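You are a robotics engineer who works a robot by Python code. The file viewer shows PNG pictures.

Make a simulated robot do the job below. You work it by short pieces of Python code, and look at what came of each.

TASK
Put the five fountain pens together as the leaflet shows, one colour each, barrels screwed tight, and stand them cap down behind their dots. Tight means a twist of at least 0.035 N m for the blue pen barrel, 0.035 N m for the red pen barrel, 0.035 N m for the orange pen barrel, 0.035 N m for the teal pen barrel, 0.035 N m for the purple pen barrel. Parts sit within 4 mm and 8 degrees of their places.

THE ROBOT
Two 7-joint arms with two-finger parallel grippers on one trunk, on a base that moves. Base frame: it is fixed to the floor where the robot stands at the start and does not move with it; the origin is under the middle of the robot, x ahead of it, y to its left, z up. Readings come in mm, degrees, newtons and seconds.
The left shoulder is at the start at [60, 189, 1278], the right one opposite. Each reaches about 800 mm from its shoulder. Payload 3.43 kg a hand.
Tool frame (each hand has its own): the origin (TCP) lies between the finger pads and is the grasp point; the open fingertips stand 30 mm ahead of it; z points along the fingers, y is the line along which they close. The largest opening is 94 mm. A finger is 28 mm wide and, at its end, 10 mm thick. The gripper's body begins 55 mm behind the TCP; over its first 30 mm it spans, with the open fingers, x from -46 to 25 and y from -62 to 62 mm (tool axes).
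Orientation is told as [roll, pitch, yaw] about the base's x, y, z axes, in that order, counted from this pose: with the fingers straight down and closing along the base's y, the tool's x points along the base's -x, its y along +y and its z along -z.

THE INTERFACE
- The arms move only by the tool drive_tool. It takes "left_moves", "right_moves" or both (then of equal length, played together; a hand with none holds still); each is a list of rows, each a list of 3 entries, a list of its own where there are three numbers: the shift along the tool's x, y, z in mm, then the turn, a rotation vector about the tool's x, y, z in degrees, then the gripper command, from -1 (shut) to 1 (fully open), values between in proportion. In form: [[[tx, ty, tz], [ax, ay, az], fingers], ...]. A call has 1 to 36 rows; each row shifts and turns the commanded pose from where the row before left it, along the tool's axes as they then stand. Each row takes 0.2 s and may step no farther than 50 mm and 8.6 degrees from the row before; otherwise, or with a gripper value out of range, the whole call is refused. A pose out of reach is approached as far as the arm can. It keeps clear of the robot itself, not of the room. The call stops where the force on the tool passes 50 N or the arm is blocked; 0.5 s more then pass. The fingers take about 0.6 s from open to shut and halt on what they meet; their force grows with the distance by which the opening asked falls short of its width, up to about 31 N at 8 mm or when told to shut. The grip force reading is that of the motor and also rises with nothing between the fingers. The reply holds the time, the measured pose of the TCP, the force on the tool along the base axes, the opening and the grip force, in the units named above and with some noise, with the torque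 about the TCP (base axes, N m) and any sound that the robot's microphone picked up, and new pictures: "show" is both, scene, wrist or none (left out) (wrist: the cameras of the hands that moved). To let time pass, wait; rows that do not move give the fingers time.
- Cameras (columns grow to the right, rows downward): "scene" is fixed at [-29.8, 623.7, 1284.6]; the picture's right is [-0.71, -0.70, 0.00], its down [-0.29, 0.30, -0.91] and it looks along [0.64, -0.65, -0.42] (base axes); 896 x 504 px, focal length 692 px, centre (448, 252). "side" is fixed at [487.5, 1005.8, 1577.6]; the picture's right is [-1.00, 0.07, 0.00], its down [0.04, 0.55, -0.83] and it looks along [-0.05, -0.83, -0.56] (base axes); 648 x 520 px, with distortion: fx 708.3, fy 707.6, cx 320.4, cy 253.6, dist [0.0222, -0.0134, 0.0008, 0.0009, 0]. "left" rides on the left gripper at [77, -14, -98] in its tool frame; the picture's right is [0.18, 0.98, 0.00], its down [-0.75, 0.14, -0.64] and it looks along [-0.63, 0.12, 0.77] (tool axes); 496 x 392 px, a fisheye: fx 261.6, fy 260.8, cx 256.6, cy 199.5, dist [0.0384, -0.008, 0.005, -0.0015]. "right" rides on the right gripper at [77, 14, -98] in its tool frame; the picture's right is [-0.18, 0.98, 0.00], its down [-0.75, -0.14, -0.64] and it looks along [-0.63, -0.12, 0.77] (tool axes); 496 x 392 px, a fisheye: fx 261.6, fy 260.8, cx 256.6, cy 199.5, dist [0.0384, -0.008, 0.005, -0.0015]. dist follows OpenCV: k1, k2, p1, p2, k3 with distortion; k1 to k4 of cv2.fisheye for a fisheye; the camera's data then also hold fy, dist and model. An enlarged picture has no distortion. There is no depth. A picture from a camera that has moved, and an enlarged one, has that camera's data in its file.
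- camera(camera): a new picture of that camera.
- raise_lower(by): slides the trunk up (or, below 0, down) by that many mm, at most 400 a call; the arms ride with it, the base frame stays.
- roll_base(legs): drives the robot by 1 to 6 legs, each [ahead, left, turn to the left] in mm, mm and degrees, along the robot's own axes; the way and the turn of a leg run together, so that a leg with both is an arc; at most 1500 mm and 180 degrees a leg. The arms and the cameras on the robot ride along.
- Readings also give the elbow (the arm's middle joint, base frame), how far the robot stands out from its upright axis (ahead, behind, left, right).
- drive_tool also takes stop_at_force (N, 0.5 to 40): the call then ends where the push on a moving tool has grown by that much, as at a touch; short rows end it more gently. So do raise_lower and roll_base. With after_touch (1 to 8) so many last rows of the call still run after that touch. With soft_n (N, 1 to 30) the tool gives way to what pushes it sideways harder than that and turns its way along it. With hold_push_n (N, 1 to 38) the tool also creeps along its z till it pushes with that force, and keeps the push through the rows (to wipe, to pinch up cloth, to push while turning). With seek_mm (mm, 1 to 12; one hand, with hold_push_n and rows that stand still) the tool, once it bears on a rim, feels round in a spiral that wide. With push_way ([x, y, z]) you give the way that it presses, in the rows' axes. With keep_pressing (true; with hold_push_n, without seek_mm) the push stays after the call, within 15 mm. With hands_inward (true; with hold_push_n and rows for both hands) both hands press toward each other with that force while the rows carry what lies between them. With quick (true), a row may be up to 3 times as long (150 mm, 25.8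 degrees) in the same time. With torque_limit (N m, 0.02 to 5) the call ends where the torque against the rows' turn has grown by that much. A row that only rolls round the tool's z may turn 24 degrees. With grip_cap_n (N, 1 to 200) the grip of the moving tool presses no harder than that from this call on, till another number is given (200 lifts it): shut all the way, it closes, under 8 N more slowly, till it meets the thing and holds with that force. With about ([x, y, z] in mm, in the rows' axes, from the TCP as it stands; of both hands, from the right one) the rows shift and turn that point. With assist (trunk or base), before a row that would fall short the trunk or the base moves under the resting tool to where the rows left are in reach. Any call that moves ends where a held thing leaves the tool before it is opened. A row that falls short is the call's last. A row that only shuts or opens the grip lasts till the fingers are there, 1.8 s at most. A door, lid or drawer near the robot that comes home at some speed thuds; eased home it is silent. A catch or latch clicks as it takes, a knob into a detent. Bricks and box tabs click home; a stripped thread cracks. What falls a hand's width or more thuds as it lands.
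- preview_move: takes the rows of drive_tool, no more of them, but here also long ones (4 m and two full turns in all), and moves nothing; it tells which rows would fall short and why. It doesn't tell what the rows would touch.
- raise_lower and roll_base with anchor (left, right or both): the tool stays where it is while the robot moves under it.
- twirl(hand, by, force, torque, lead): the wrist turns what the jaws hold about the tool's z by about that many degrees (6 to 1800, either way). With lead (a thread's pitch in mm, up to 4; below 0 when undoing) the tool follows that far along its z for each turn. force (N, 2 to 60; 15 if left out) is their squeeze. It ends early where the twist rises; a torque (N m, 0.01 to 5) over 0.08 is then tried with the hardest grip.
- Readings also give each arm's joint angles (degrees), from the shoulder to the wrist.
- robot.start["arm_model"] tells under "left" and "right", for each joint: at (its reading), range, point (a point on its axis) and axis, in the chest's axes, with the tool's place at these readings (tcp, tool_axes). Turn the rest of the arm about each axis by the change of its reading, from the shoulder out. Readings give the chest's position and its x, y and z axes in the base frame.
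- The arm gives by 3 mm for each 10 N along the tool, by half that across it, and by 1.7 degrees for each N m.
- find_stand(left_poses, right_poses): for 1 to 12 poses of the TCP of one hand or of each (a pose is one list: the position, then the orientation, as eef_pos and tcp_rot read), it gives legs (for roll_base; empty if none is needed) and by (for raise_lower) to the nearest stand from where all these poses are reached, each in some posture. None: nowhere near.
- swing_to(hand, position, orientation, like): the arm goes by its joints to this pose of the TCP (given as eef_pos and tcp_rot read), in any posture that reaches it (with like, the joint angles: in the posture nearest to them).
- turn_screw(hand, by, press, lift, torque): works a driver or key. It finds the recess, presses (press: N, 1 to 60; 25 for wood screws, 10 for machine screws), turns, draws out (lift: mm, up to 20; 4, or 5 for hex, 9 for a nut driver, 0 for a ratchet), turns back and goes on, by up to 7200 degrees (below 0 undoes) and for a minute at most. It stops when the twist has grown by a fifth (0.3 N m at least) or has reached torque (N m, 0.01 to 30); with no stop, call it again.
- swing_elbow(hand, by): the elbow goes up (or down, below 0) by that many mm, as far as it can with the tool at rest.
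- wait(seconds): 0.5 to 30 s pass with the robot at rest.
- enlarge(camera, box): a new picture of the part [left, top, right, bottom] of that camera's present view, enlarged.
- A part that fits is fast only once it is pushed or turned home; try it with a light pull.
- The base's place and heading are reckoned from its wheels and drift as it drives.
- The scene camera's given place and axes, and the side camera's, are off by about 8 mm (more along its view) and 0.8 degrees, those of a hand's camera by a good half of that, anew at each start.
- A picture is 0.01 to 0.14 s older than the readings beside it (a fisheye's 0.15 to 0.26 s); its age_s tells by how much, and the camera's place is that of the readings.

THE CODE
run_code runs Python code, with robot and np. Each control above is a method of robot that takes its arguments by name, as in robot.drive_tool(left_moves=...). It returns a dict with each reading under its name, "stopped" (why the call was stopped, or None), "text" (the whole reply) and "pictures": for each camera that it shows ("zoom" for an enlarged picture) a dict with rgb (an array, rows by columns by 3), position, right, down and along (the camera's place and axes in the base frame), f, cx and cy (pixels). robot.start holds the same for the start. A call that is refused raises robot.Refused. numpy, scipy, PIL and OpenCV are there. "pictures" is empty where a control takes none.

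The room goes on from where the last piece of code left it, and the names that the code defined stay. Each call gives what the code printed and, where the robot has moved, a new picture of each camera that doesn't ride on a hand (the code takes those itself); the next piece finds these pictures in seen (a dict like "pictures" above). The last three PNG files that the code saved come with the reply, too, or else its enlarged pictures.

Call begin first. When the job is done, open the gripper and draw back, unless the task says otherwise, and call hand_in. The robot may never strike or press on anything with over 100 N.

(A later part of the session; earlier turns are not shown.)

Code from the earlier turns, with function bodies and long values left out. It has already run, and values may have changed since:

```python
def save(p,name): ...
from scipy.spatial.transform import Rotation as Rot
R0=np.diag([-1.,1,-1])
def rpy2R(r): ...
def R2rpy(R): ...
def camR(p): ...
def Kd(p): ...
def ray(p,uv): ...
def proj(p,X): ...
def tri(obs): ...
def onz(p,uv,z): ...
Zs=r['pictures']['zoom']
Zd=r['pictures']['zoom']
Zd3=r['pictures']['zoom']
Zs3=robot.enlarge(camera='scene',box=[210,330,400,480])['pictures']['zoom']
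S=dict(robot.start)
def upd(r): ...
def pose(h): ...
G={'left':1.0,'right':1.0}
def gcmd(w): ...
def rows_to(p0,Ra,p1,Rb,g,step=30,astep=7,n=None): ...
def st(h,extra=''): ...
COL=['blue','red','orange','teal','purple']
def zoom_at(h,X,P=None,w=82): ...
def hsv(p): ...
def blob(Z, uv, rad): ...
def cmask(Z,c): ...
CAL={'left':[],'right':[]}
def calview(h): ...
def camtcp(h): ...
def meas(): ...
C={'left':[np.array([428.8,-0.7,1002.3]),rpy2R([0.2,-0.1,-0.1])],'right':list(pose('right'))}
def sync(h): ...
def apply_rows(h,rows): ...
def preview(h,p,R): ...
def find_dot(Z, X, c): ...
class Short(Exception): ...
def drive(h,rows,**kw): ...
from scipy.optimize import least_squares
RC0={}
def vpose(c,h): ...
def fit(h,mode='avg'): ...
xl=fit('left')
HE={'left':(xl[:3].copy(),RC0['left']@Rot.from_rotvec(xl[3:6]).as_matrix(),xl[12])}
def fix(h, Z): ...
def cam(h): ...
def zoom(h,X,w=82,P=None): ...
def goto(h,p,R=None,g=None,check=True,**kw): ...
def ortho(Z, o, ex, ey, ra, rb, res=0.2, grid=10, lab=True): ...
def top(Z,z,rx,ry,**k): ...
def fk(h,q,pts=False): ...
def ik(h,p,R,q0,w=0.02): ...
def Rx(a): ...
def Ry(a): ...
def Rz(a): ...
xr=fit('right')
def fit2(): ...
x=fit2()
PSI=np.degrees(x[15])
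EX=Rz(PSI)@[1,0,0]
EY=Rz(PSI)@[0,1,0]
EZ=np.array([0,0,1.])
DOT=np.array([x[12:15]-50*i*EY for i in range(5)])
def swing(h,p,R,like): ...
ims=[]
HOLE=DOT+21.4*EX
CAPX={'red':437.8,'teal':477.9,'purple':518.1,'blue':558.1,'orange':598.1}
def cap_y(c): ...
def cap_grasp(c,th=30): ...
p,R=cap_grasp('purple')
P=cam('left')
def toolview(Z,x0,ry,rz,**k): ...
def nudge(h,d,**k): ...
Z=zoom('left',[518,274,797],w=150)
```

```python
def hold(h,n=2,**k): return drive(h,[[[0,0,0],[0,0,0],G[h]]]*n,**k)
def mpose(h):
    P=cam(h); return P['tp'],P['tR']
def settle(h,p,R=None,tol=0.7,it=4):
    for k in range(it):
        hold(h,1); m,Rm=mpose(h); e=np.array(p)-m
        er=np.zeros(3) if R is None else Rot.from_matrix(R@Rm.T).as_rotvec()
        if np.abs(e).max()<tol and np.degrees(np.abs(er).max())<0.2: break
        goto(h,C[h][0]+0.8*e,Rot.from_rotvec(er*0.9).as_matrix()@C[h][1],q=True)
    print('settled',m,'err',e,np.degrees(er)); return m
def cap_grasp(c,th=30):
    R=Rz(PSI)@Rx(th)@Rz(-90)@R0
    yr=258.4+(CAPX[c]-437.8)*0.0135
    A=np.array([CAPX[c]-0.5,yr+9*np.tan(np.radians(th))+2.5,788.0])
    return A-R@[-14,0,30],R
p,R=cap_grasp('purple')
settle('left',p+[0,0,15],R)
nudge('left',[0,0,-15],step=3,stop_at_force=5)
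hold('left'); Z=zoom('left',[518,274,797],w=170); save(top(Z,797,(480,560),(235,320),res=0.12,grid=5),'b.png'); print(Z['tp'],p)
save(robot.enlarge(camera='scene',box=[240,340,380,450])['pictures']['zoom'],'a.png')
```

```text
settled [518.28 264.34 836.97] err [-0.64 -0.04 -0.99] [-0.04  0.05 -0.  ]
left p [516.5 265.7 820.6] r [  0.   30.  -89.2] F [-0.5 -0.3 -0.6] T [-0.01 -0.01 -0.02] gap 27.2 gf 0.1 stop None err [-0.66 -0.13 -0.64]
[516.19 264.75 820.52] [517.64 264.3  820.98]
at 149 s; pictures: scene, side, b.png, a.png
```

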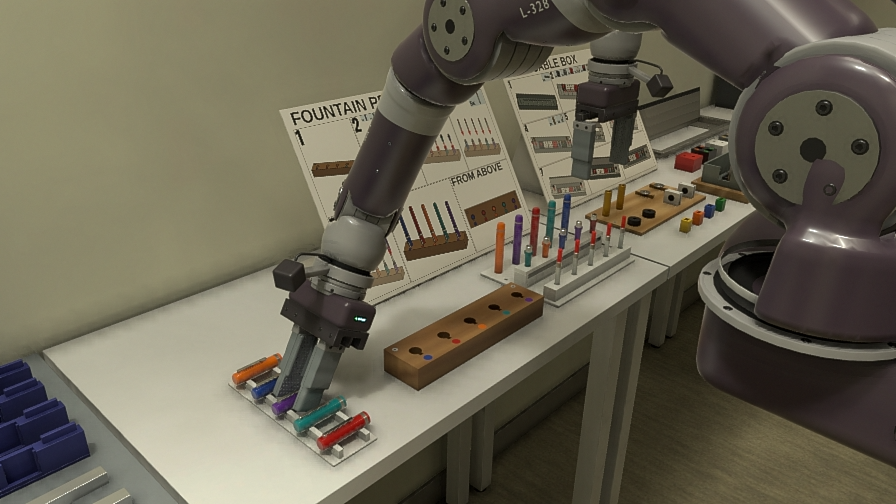

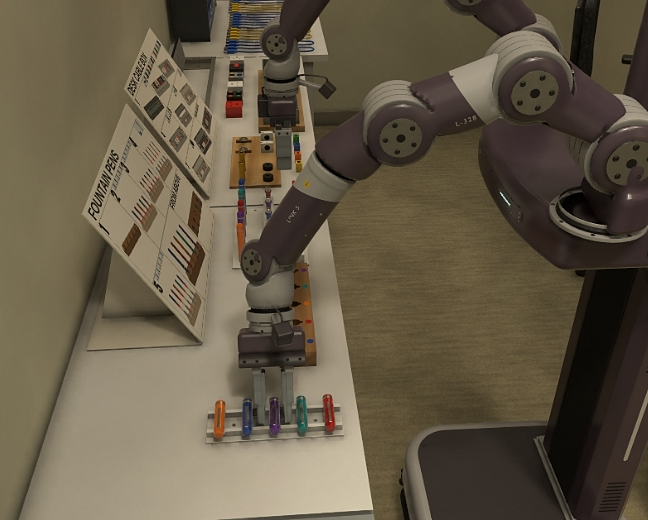

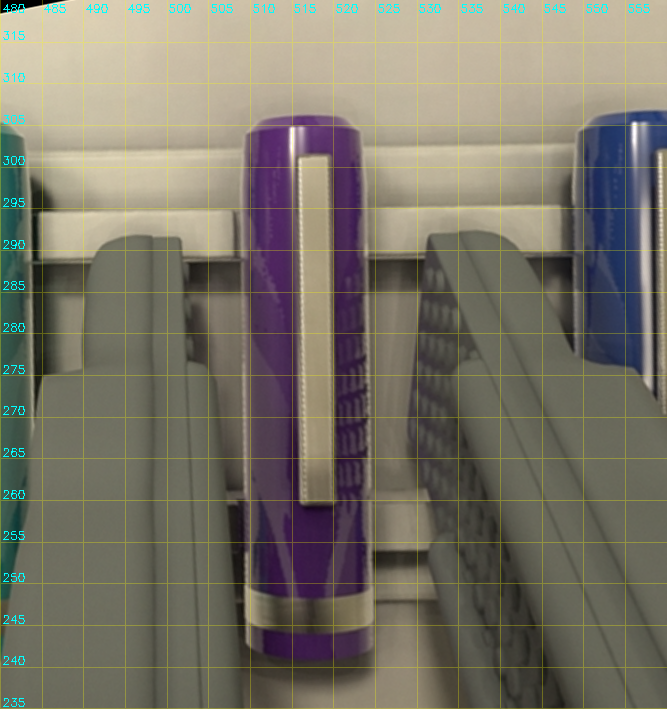

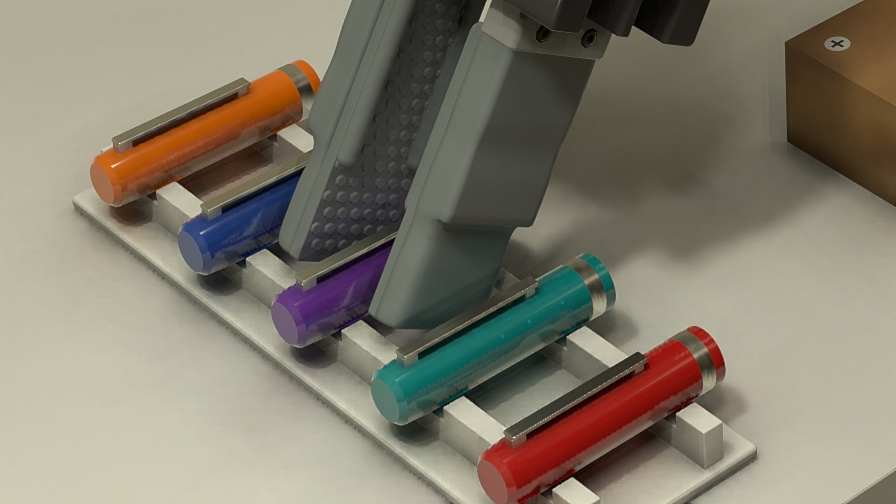

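```python
nudge('left',[0.7,0,0],q=True); hold('left')
def zbox(h,box): return fix(h,robot.enlarge(camera=h,box=box)['pictures']['zoom'])
P=cam('left'); u,v=proj(P,[517,274,797])[0]; CAPBOX=[int(u-80),int(v-80),int(u-80)+160,int(v-80)+160]; print(CAPBOX)
Za=zbox('left',CAPBOX)
G['left']=-1; hold('left',1,grip_cap_n=14); hold('left',3); st('left')
Zb=zbox('left',CAPBOX)
nudge('left',[0,0,12],step=3); nudge('left',[0,0,40]); hold('left')
Zc=zbox('left',CAPBOX)
def relview(Z,ref,o,ex,ey,ra,rb,**k):
    Q=dict(Z)
    for key in ('position','right','down','along'): Q[key]=ref[key]
    return ortho(Q,o,ex,ey,ra,rb,**k)
save(np.hstack([relview(z,Za,[0,0,797],[1,0,0],[0,1,0],(500,535),(235,315),res=0.1,grid=5) for z in (Za,Zb,Zc)]),'a.png'); print(Za['tp'],Zb['tp'])
```

```text
[177, 93, 337, 253]
left p [517.6 265.1 821.1] r [ -0.1  30.1 -89.3] F [0.7 0.4 0.1] T [0.05 0.01 0.02] gap 14.3 gf 11.7 stop None 
left p [517.6 264.8 834.5] r [ -0.1  30.1 -89.3] F [0.  0.  0.2] T [-0.01  0.01 -0.03] gap 14.3 gf 11.9 stop None err [-0.26 -1.03  1.26]
left p [518.  266.2 872.8] r [ -0.1  30.  -89.3] F [-0.8 -0.2  0.1] T [ 0.01 -0.03 -0.01] gap 14.3 gf 11.3 stop None err [ 0.14  0.37 -0.44]
[517.41 264.22 820.52] [517.18 265.08 820.29]
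at 154 s; pictures: scene, side, a.png
```

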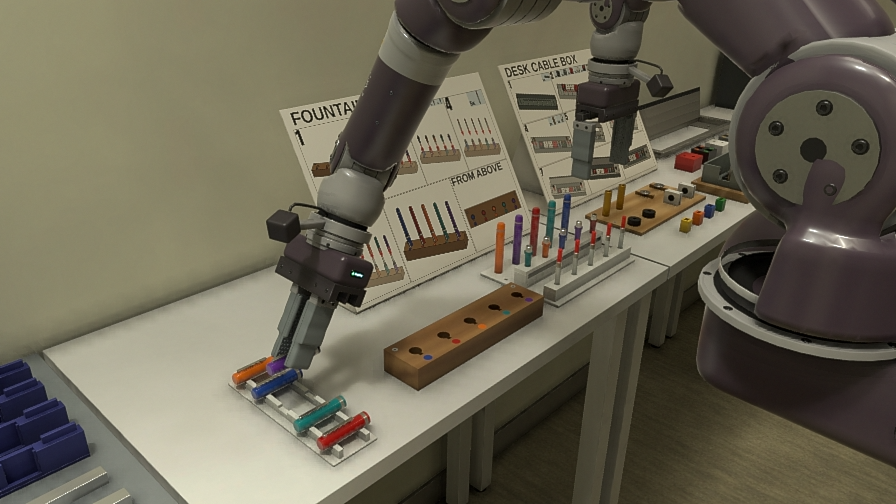

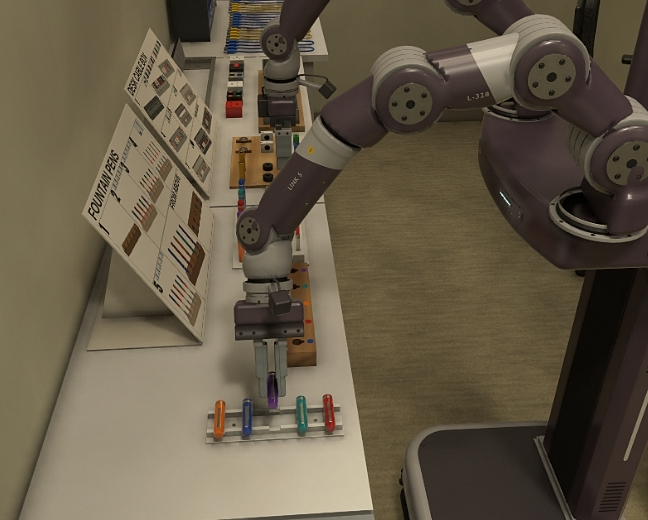

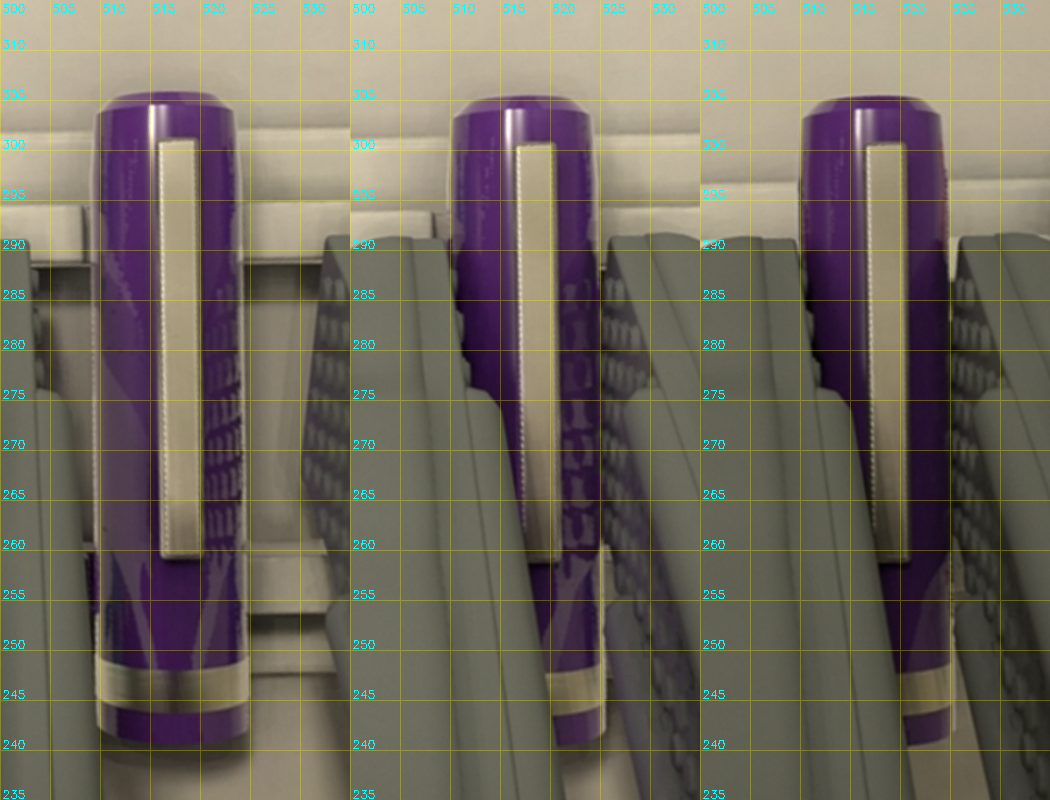

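```python
E_tool=Za['tR'].T@(np.array([517.3,305.3,797])-Za['tp']); print(E_tool)
def path_check(h,p,R,like):
    q1,e=ik(h,np.array(p,float),R,like); q0=np.array(S[h+'_joint angles'])
    PP=np.array([fk(h,q0+(q1-q0)*s)[0] for s in np.linspace(0,1,9)]); print('goal q',q1,e,'range',PP.min(0),PP.max(0)); return q1
Rq=Rz(PSI)@Ry(-60)@R0
goto('left',[490,250,960],q=True)
q1=path_check('left',[440,150,950],Rq,[-10,25,55,90,10,-55,0])
swing('left',[440,150,950],Rq,q1)
tgt=HOLE[4]+[0,0,20]-Rq@E_tool; print(tgt)
goto('left',tgt+[0,0,50],Rq); print(S['left_joint angles'])
goto('left',tgt,Rq,step=10); hold('left')
P=cam('left'); save(P,'a.png')
```

```text
[23.8   0.42 40.91]
goal q [-11.63  15.51  64.25 107.34  11.69 -67.     1.62] 0.0033266489700365335 range [440.   111.71 889.07] [489.37 250.9  959.39]
Traceback (most recent call last):
  File "code26", line 9, in <module>
    swing('left',[440,150,950],Rq,q1)
    ~~~~~^^^^^^^^^^^^^^^^^^^^^^^^^^^^
  File "code21", line 23, in swing
    r=upd(robot.swing_to(hand=h,position=[float(v) for v in p],orientation=[float(v) for v in rr],like=[float(v) for v in like])); sync(h); st(h,str(S[h+'_joint angles'])); return r
          ~~~~~~~~~~~~~~^^^^^^^^^^^^^^^^^^^^^^^^^^^^^^^^^^^^^^^^^^^^^^^^^^^^^^^^^^^^^^^^^^^^^^^^^^^^^^^^^^^^^^^^^^^^^^^^^^^^^^^^
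Refused: it found no way there; nothing moved
at 155 s; pictures: scene, side
```

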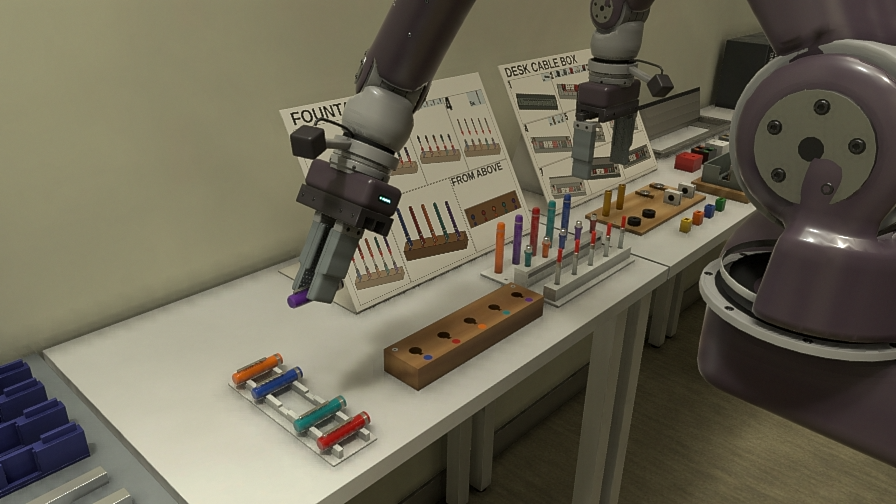

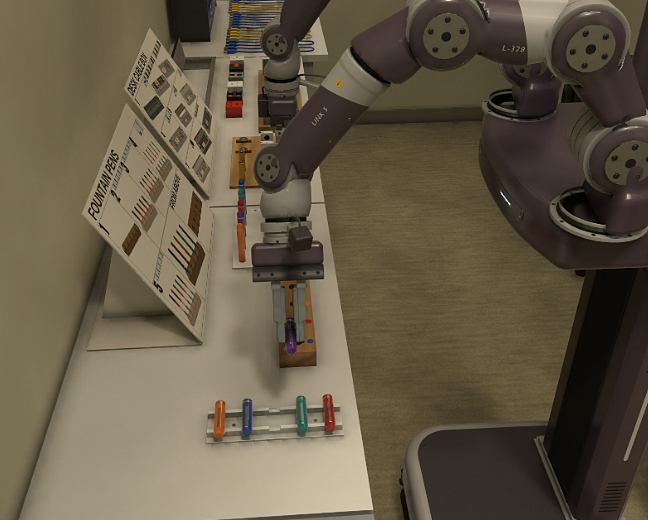

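```python
goto('left',[460,190,950],R0); print(S['left_joint angles'])
goto('left',[460,190,950],Ry(-60)@R0); print(S['left_joint angles'])
tgt=HOLE[4]+[0,0,20]-Rq@E_tool; print(tgt)
goto('left',tgt+[0,0,50],Rq); print(S['left_joint angles'])
goto('left',tgt,Rq,step=10); hold('left')
P=cam('left'); save(P,'a.png')
```

```text
left p [459.7 188.9 949. ] r [-0.1  0.4  0. ] F [-0.1 -0.3 -0.5] T [ 0.   -0.02  0.01] gap 14.3 gf 12.0 stop None err [-0.3 -1.1 -1. ]
[0.2, 18.7, 50.3, 74.9, 0.2, 36.4, -0.4]
left p [459.4 189.8 951. ] r [ -0.4 -59.9   0. ] F [-0.8 -0.4  0.2] T [0.   0.01 0.03] gap 14.3 gf 11.0 stop None err [-0.6 -0.2  1. ]
[0.6, -5.6, 91.9, 84.8, -1.2, -51.0, 0.4]
[458.11 -72.33 873.09]
left p [457.1 -71.9 923.2] r [ -0.5 -59.8   0.7] F [ 0.1 -0.1  0.2] T [ 0.   -0.04  0.02] gap 14.3 gf 12.0 stop None err [-1.01  0.43  0.11]
[-50.0, 27.1, 68.0, 67.6, 60.1, -50.0, -16.9]
left p [458.8 -72.8 874.4] r [ -0.5 -59.8   0.7] F [-0.1 -0.5 -0.5] T [-0.01  0.02  0.  ] gap 14.3 gf 11.7 stop None err [ 0.69 -0.47  1.31]
at 165 s; pictures: scene, side, a.png
```

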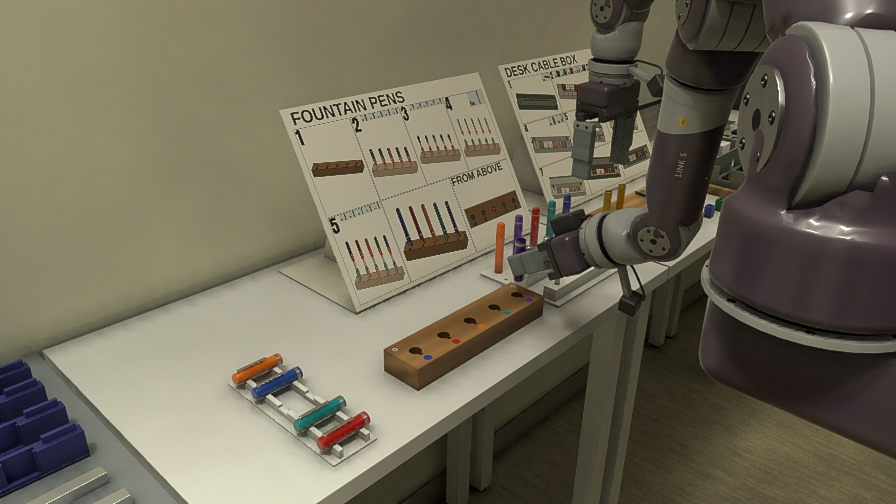

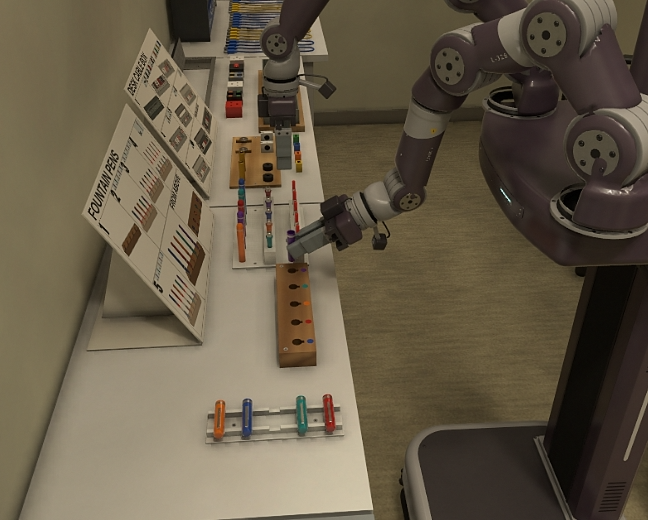

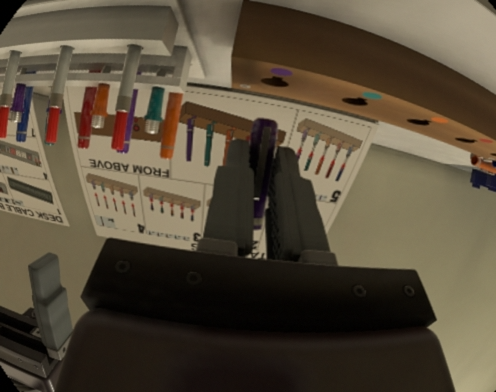

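```python
FC={}
def fitfixed(name,obs):
    p0=np.array(obs[0][0]['position']); Rr=camR(obs[0][0])
    def res(x):
        R=Rot.from_rotvec(x[3:]).as_matrix()@Rr; out=[]
        for Z,uv,X in obs:
            c=(np.array(X)-(p0+x[:3]))@R; out+=list((c[:2]/c[2]-(np.array(uv)-[Z['cx'],Z['cy']])/Z['f'])*c[2]/0.3)
        return np.r_[out,x[:3]/20,x[3:]/0.03]
    s=least_squares(res,np.zeros(6)); FC[name]=(p0+s.x[:3],Rot.from_rotvec(s.x[3:]).as_matrix()@Rr); print(name,s.x[:3],np.degrees(s.x[3:]),(s.fun[:-6]*0.3))
ce=lambda c:[CAPX[c]-0.7,cap_y(c)-0.7,797]
fitfixed('scene',[(Zs,uv,X) for uv,X in zip([(304,339),(413.5,276.5),(514.5,219),(608.5,165),(696,115),(255,312.5),(648,96)],list(DOT)+[HOLE[0],HOLE[4]])]+[(Zs3,(213,169),ce('orange')),(Zs3,(500,389),ce('red'))])
fitfixed('side',[(Zd,uv,X) for uv,X in zip([(368,373),(360,288),(352.5,209),(345.5,134.5),(339,65),(310,376.5),(289,68)],list(DOT)+[HOLE[0],HOLE[4]])]+[(Zd3,(95,333),ce('orange')),(Zd3,(548,307),ce('red'))])
FP={n:robot.start['pictures'][n] for n in ('scene','side')}
def ffix(n,Z):
    Q=dict(Z); p,M=FC[n]; Q.update(position=p,right=M[:,0],down=M[:,1],along=M[:,2]); return Q
def fzoom(n,X,k=6):
    P=ffix(n,FP[n]); u,v=proj(P,X)[0]; H,W=P['rgb'].shape[:2]; w,h=int(W/k),int(H/k)
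    l=int(np.clip(u-w/2,0,W-w)); t=int(np.clip(v-h/2,0,H-h))
    return ffix(n,robot.enlarge(camera=n,box=[l,t,l+w,t+h])['pictures']['zoom'])
def vview(Z,o,ra,rb,**k):
    # vertical plane through o, facing the camera
    d=np.array(o)-Z['position']; d[2]=0; d/=np.linalg.norm(d); ex=np.cross(d,EZ)
    return ortho(Z,o,ex,EZ,ra,rb,**k),ex
def look3(o,h='left',ra=(-22,22),rb=(-14,50),res=0.1,w=130,mid=15):
    ims=[]
    for n in ('side','scene',h):
        if n is None: continue
        Z=fzoom(n,o+[0,0,mid]) if n in FP else zoom(n,o+[0,0,mid],w=w)
        im,ex=vview(Z,o,ra,rb,res=res,grid=5); ims.append(im); print(n,'right =',ex)
    return np.hstack(ims)
settle('left',tgt+[0,0,-15],Rq)
save(look3(HOLE[4]),'a.png')
```

```text
scene [-6.61 -1.86 -1.15] [-0.48  1.13 -0.63] [ 0.34 -0.02  0.11  0.05  0.01 -0.01 -0.17  0.15 -0.34  0.2   0.53 -0.2   0.   -0.3   0.09  0.11 -0.56  0.03]
side [6.95 0.38 4.44] [0.43 0.   0.28] [-0.13 -0.21 -0.11 -0.06 -0.08 -0.05 -0.06  0.19 -0.07  0.29  0.41 -0.49  0.13 -0.09  0.06  0.15 -0.16  0.27]
settled [457.51 -72.89 858.16] err [ 0.6   0.57 -0.07] [-0.2   0.09 -0.1 ]
side right = [-1.    0.01  0.  ]
scene right = [-0.8 -0.6  0. ]
left right = [ 0.13 -0.99  0.  ]
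at 168 s; pictures: scene, side, a.png
```

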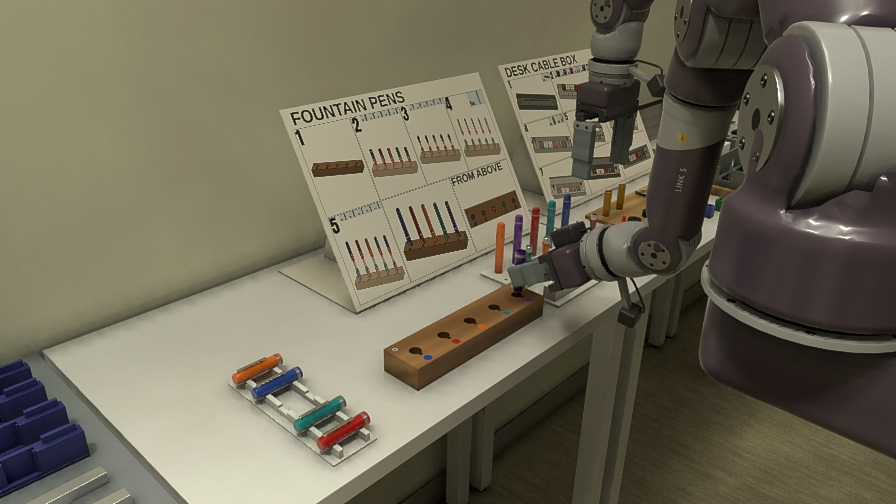

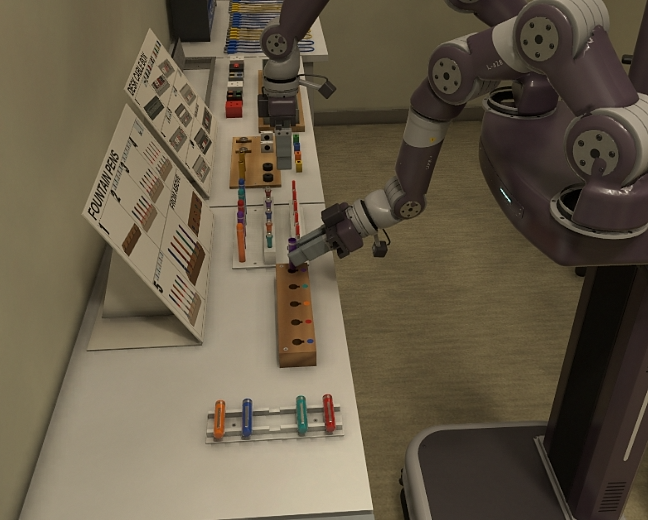

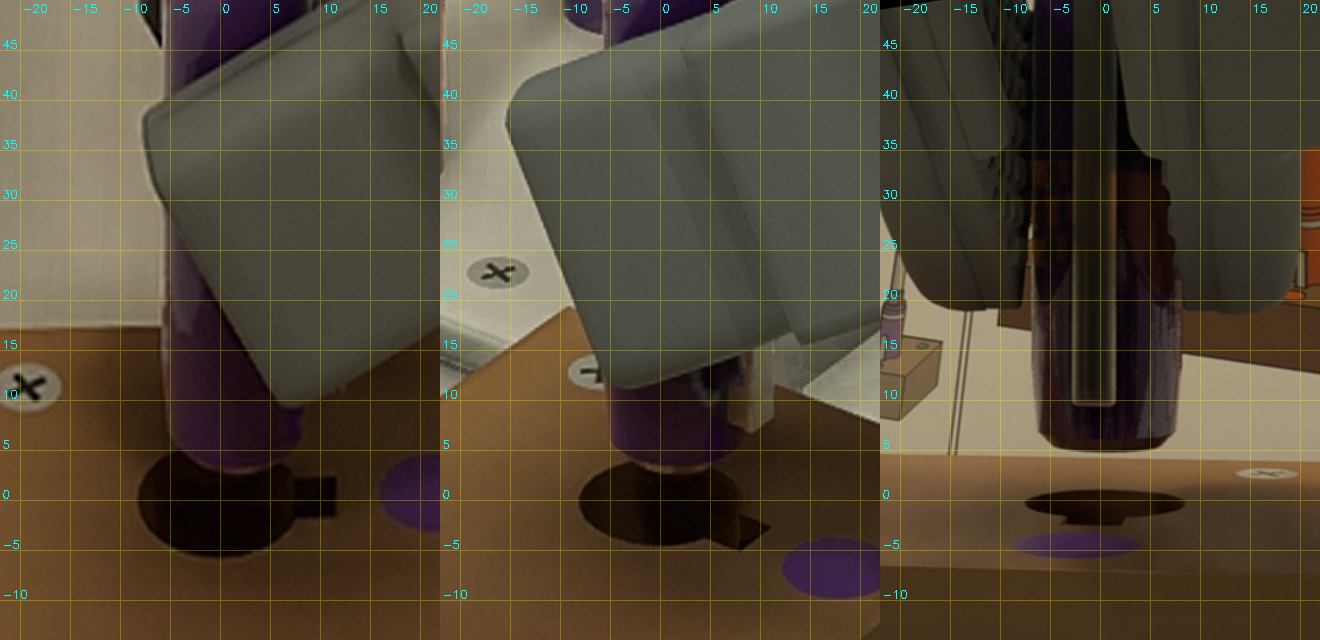

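```python
nudge('left',[2.0,0,-2.5]); hold('left')
save(look3(HOLE[4],rb=(-10,30)),'a.png')
```

```text
left p [459.8 -72.  855.3] r [  0.5 -60.1   0.4] F [ 0.3  0.1 -0.7] T [ 0.02 -0.02 -0.03] gap 14.3 gf 11.6 stop None err [0.   0.12 1.72]
side right = [-1.    0.01  0.  ]
scene right = [-0.8 -0.6  0. ]
left right = [ 0.13 -0.99  0.  ]
at 169 s; pictures: scene, side, a.png
```

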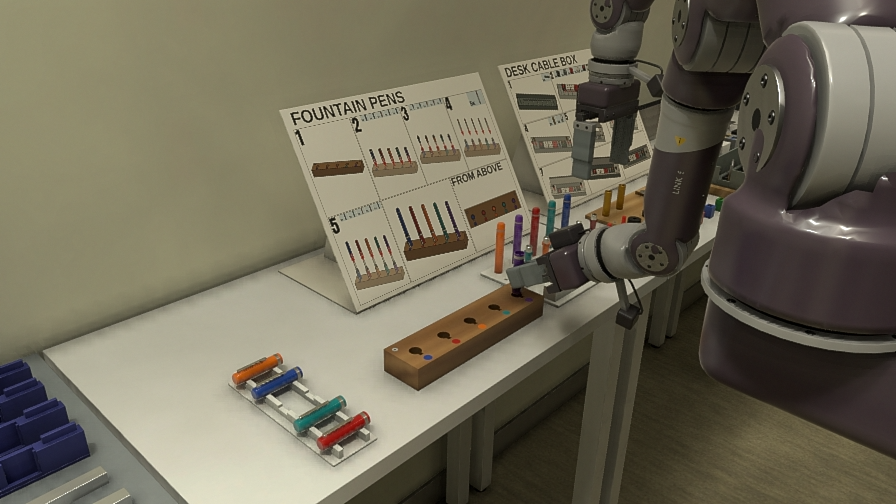

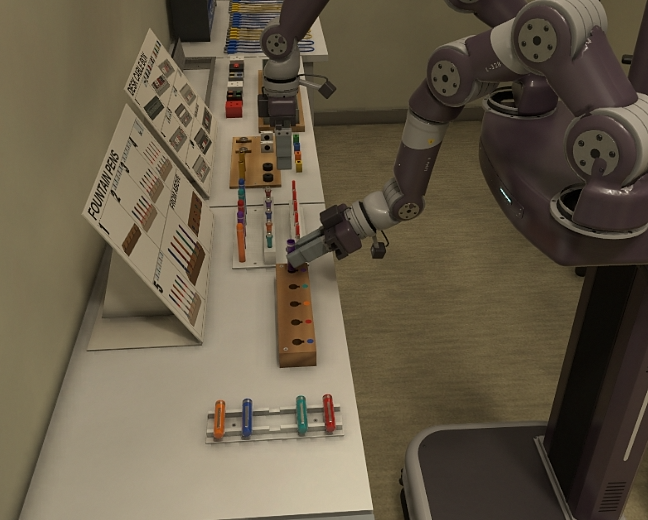

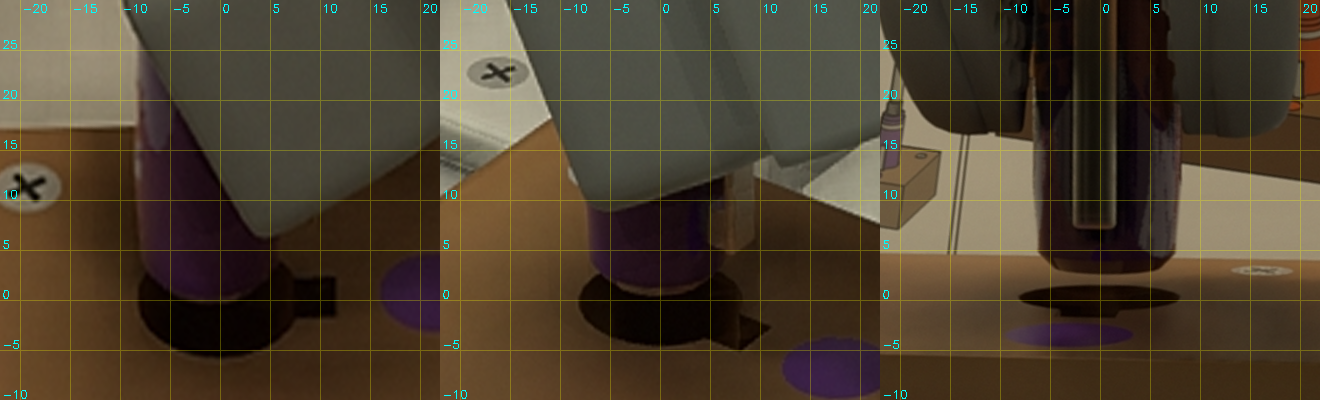

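```python
nudge('left',[-0.5,0.7,0],q=True)
nudge('left',[0,0,-14.5],step=1.5,stop_at_force=4); hold('left',3); st('left')
save(look3(HOLE[4],rb=(-10,55)),'a.png')
```

```text
left p [457.9 -72.2 840.2] r [  0.4 -60.1   0.5] F [ 2.5  0.1 -1.6] T [ 0.05 -0.15  0.02] gap 14.3 gf 11.6 stop None err [-1.4  -0.78  1.12]
left p [458.  -72.3 840.2] r [  0.4 -60.1   0.5] F [-0.1 -0.2  0.3] T [ 0.02 -0.01  0.02] gap 14.3 gf 12.0 stop None 
side right = [-1.    0.01  0.  ]
scene right = [-0.8 -0.6  0. ]
left right = [ 0.13 -0.99  0.  ]
at 173 s; pictures: scene, side, a.png
```

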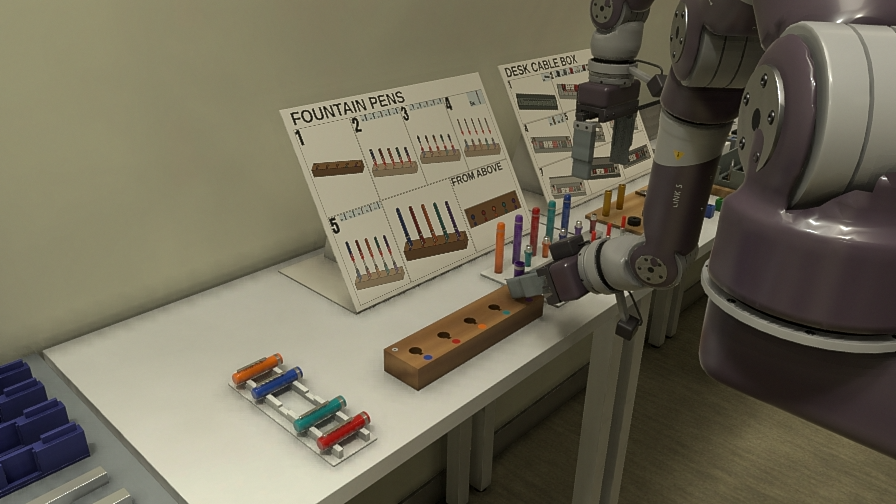

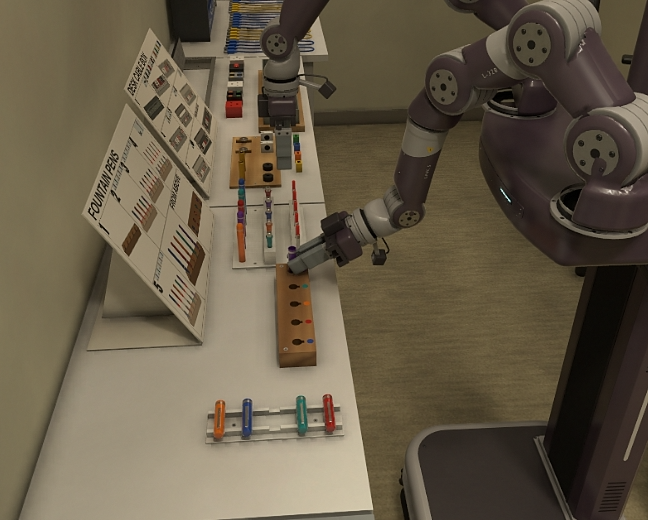

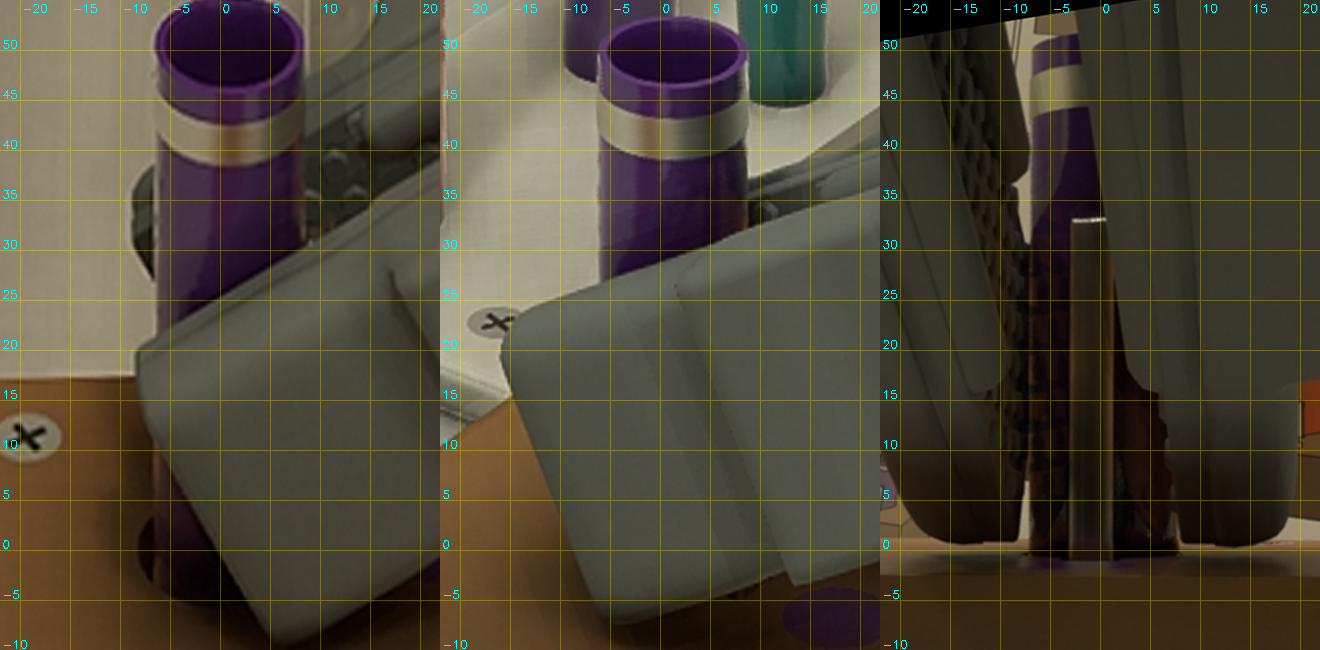

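```python
G['left']=gcmd(27); r=hold('left',1); r2=hold('left',3); st('left'); print([l for l in (r['text']+'\n'+r2['text']).split('\n') if 'sound' in l or 'hear' in l])
nudge('left',[-12,0,8],step=4,q=True); nudge('left',[-25,0,20],step=10)
hold('left')
save(look3(HOLE[4],rb=(-10,55)),'a.png')
```

```text
left p [458.2 -72.5 840.2] r [  0.5 -60.    0.4] F [ 0.3 -0.2 -0.2] T [-0.03  0.01  0.  ] gap 27.4 gf 0.1 stop None 
[]
left p [421.5 -70.5 868.8] r [  0.5 -60.    0.4] F [ 0.  -0.1 -0.4] T [0.01 0.03 0.01] gap 27.4 gf 0.0 stop None err [-0.8   0.92  1.72]
side right = [-1.    0.01  0.  ]
scene right = [-0.8 -0.6  0. ]
left right = [ 0.1 -1.   0. ]
at 177 s; pictures: scene, side, a.png
```

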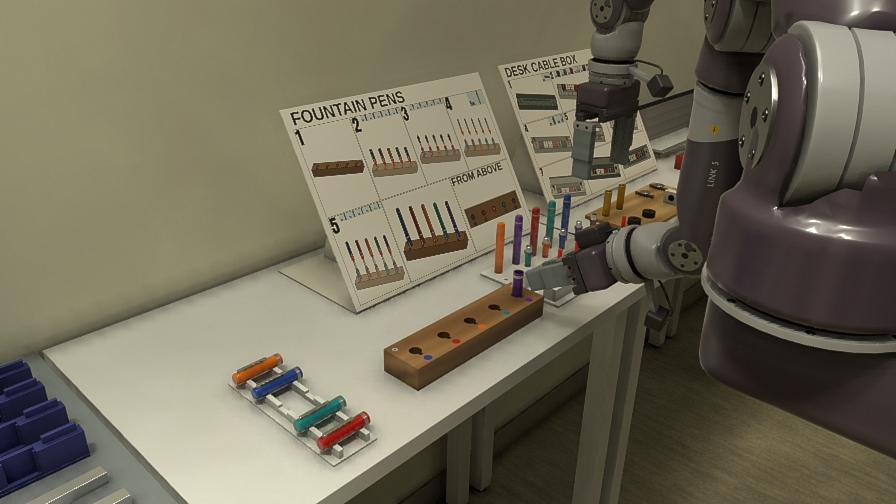

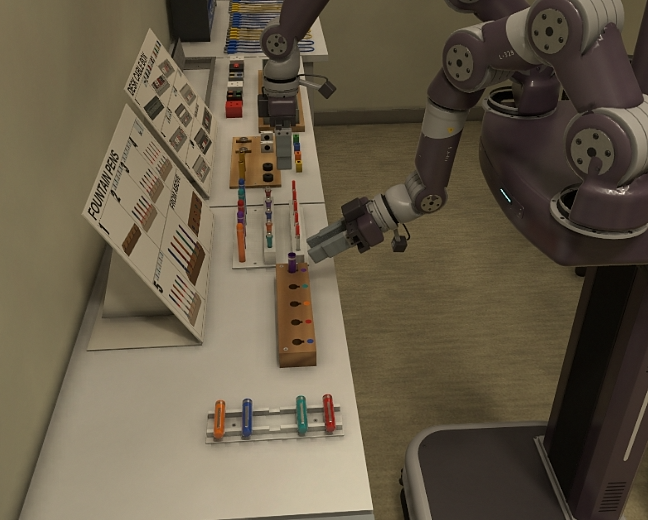

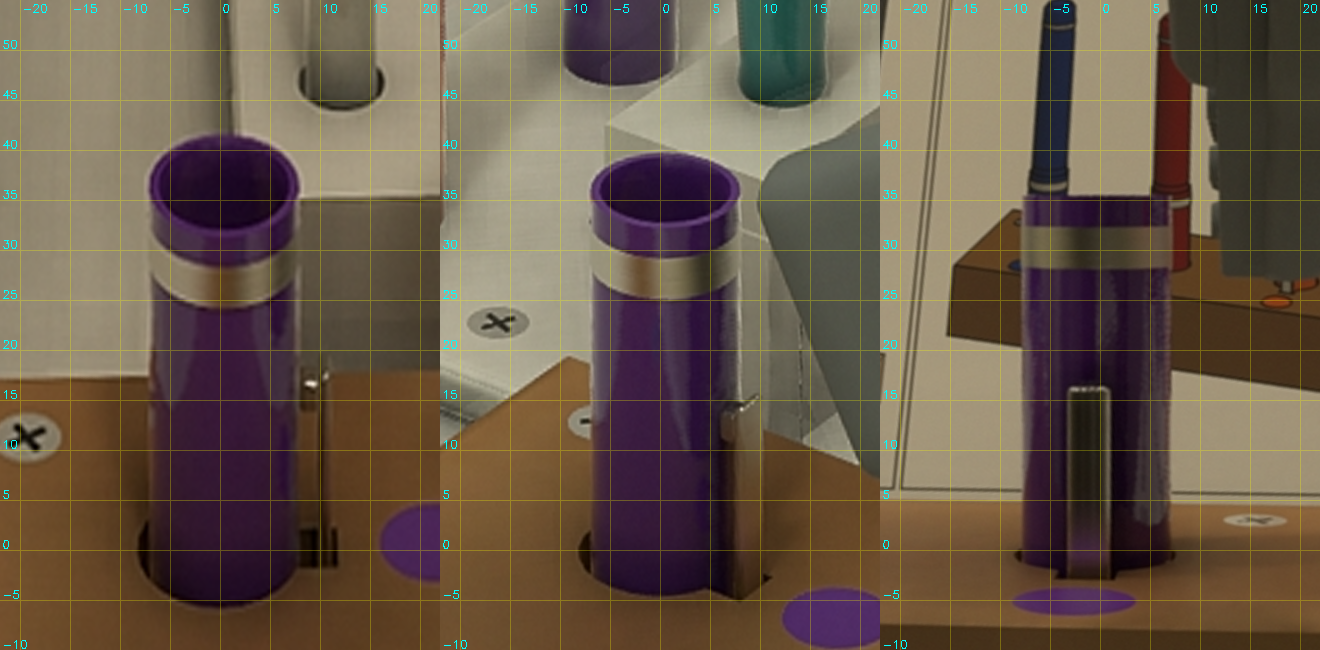

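```python
def cap_approach(c,th=30):
    p,R=cap_grasp(c,th)
    cp=C['left'][0]
    if abs(R2rpy(C['left'][1])[1])>40:
        goto('left',[430,cp[1],920],q=True)
        goto('left',[460,190,950],Ry(-60)@R0,q=True)
        goto('left',[460,190,950],R0,q=True)
    goto('left',p+[0,0,70],R,g=gcmd(27),q=True); print(S['left_joint angles'])
    goto('left',p+[0,0,19],R,step=15,q=True)
    settle('left',p+[0,0,19],R)
    nudge('left',[0,0,-19],step=3,stop_at_force=5,q=True); hold('left'); st('left')
    Z=zbox('left',CAPBOX); print(Z['tp'],p)
    x0=round(CAPX[c]/5)*5
    save(top(Z,797,(x0-25,x0+25),(235,315),res=0.1,grid=5),'a.png'); return Z
Za=cap_approach('teal')
```

```text
[-3.7, 55.7, 10.9, 92.7, -55.1, 37.2, -36.4]
settled [477.41 263.05 841.03] err [ 0.03  0.72 -1.05] [ 0.14 -0.46  0.1 ]
left p [478.5 263.1 821.5] r [  0.3  29.9 -88.8] F [ 1.4  0.3 -0.3] T [-0.02  0.03  0.  ] gap 27.4 gf 0.0 stop None 
[477.63 262.98 821.26] [477.44 263.76 820.98]
at 194 s; pictures: scene, side, a.png
```

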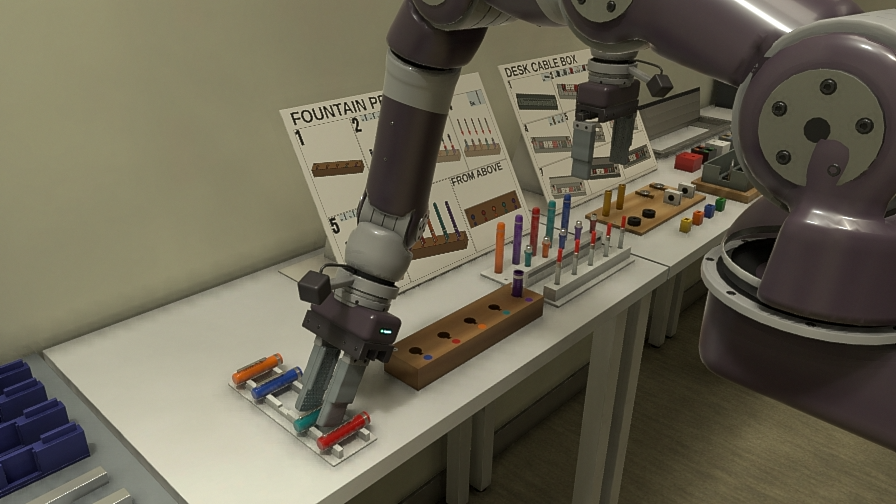

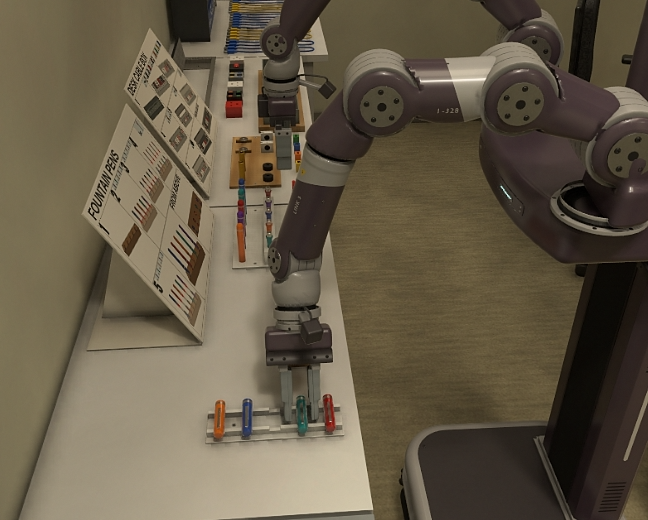

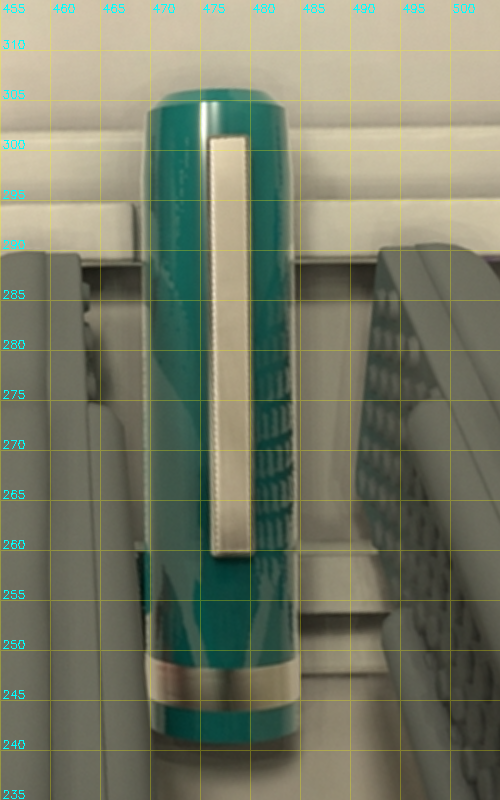

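```python
def cap_carry(c,Za,yend,th=30):
    global Rq
    i=COL.index(c)
    G['left']=-1; hold('left',1,grip_cap_n=14); hold('left',3); st('left')
    assert 13<S['left_finger_gap']<16
    E=Za['tR'].T@(np.array([Za['tp'][0],yend,797])-Za['tp']); E[1]=0.3; print(E)
    nudge('left',[0,0,12],step=3,q=True); nudge('left',[0,0,45],q=True); hold('left')
    Zc=zbox('left',CAPBOX); x0=round(CAPX[c]/5)*5
    save(np.hstack([relview(z,Za,[0,0,797],[1,0,0],[0,1,0],(x0-20,x0+20),(235,315),res=0.15,grid=5) for z in (Za,Zc)]),'b.png')
    goto('left',[min(C['left'][0][0],520),250,930],q=True)
    goto('left',[460,190,950],R0,q=True); goto('left',[460,190,950],Ry(-(90-th))@R0,q=True)
    Rq=Rz(PSI)@Ry(-(90-th))@R0
    tgt=HOLE[i]+[0.8,0,4]-Rq@E
    goto('left',tgt+[0,0,70],Rq,q=True); goto('left',tgt+[0,0,10],Rq,step=15,q=True)
    settle('left',tgt+[0,0,10],Rq); nudge('left',[0,0,-10],step=3,stop_at_force=4); hold('left')
    save(look3(HOLE[i],rb=(-10,30)),'a.png')
cap_carry('teal',Za,305.8)
```

```text
left p [478.5 264.  819.8] r [ -0.1  29.9 -88.9] F [ 0.1  0.2 -0.2] T [0.   0.04 0.02] gap 14.2 gf 11.8 stop None 
[25.03  0.3  42.37]
settled [457.31 -22.28 868.03] err [0.27 0.06 0.85] [0.02 0.27 0.15]
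left p [456.5 -23.2 857.8] r [ -0.1 -60.    1. ] F [ 1.2  0.1 -1.1] T [-0.03 -0.03 -0.01] gap 14.2 gf 11.6 stop None err [-2.24 -2.3  -0.99]
side right = [-1.    0.01  0.  ]
scene right = [-0.78 -0.63  0.  ]
left right = [ 0.14 -0.99  0.  ]
at 214 s; pictures: scene, side, b.png, a.png
```

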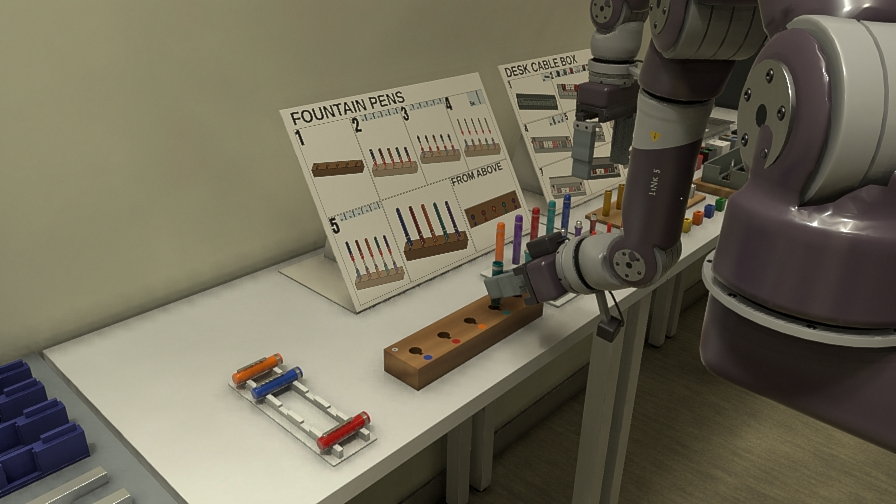

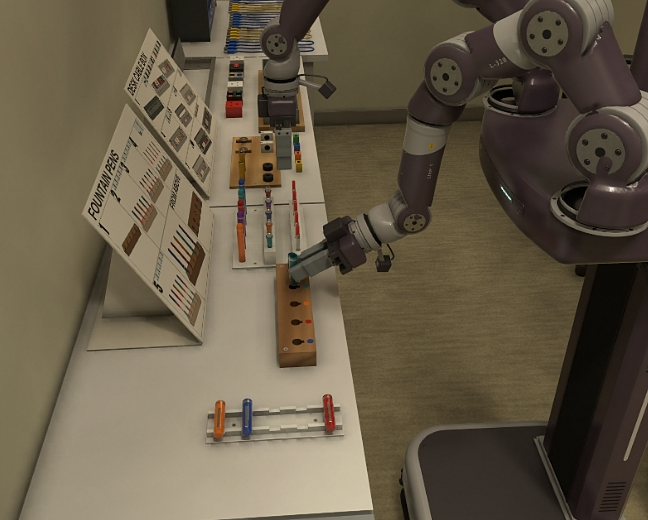

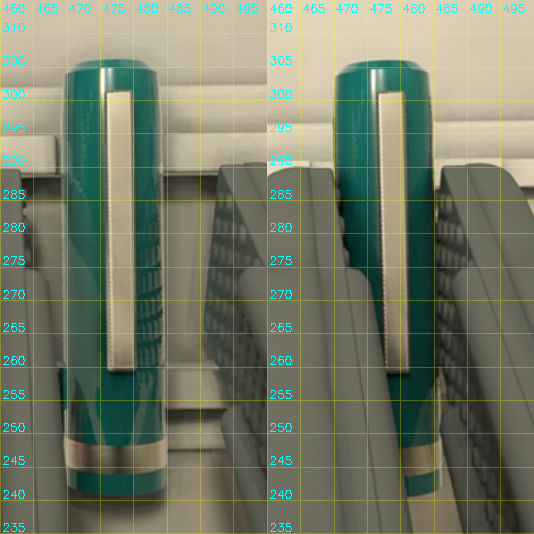

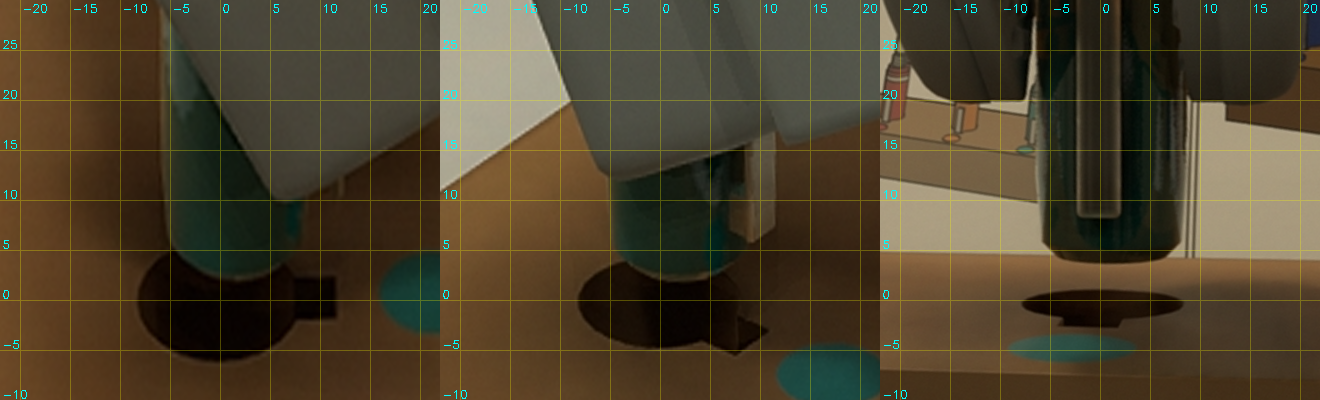

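```python
nudge('left',[1.6,1.0,-2]); hold('left')
save(look3(HOLE[3],rb=(-10,30)),'a.png')
```

```text
left p [458.4 -20.9 857.5] r [ -0.3 -60.    1.1] F [-0.2 -0.6  0.4] T [ 0.02  0.02 -0.01] gap 14.2 gf 11.9 stop None err [-1.94 -1.    0.71]
side right = [-1.    0.01  0.  ]
scene right = [-0.78 -0.63  0.  ]
left right = [ 0.12 -0.99  0.  ]
at 215 s; pictures: scene, side, a.png
```

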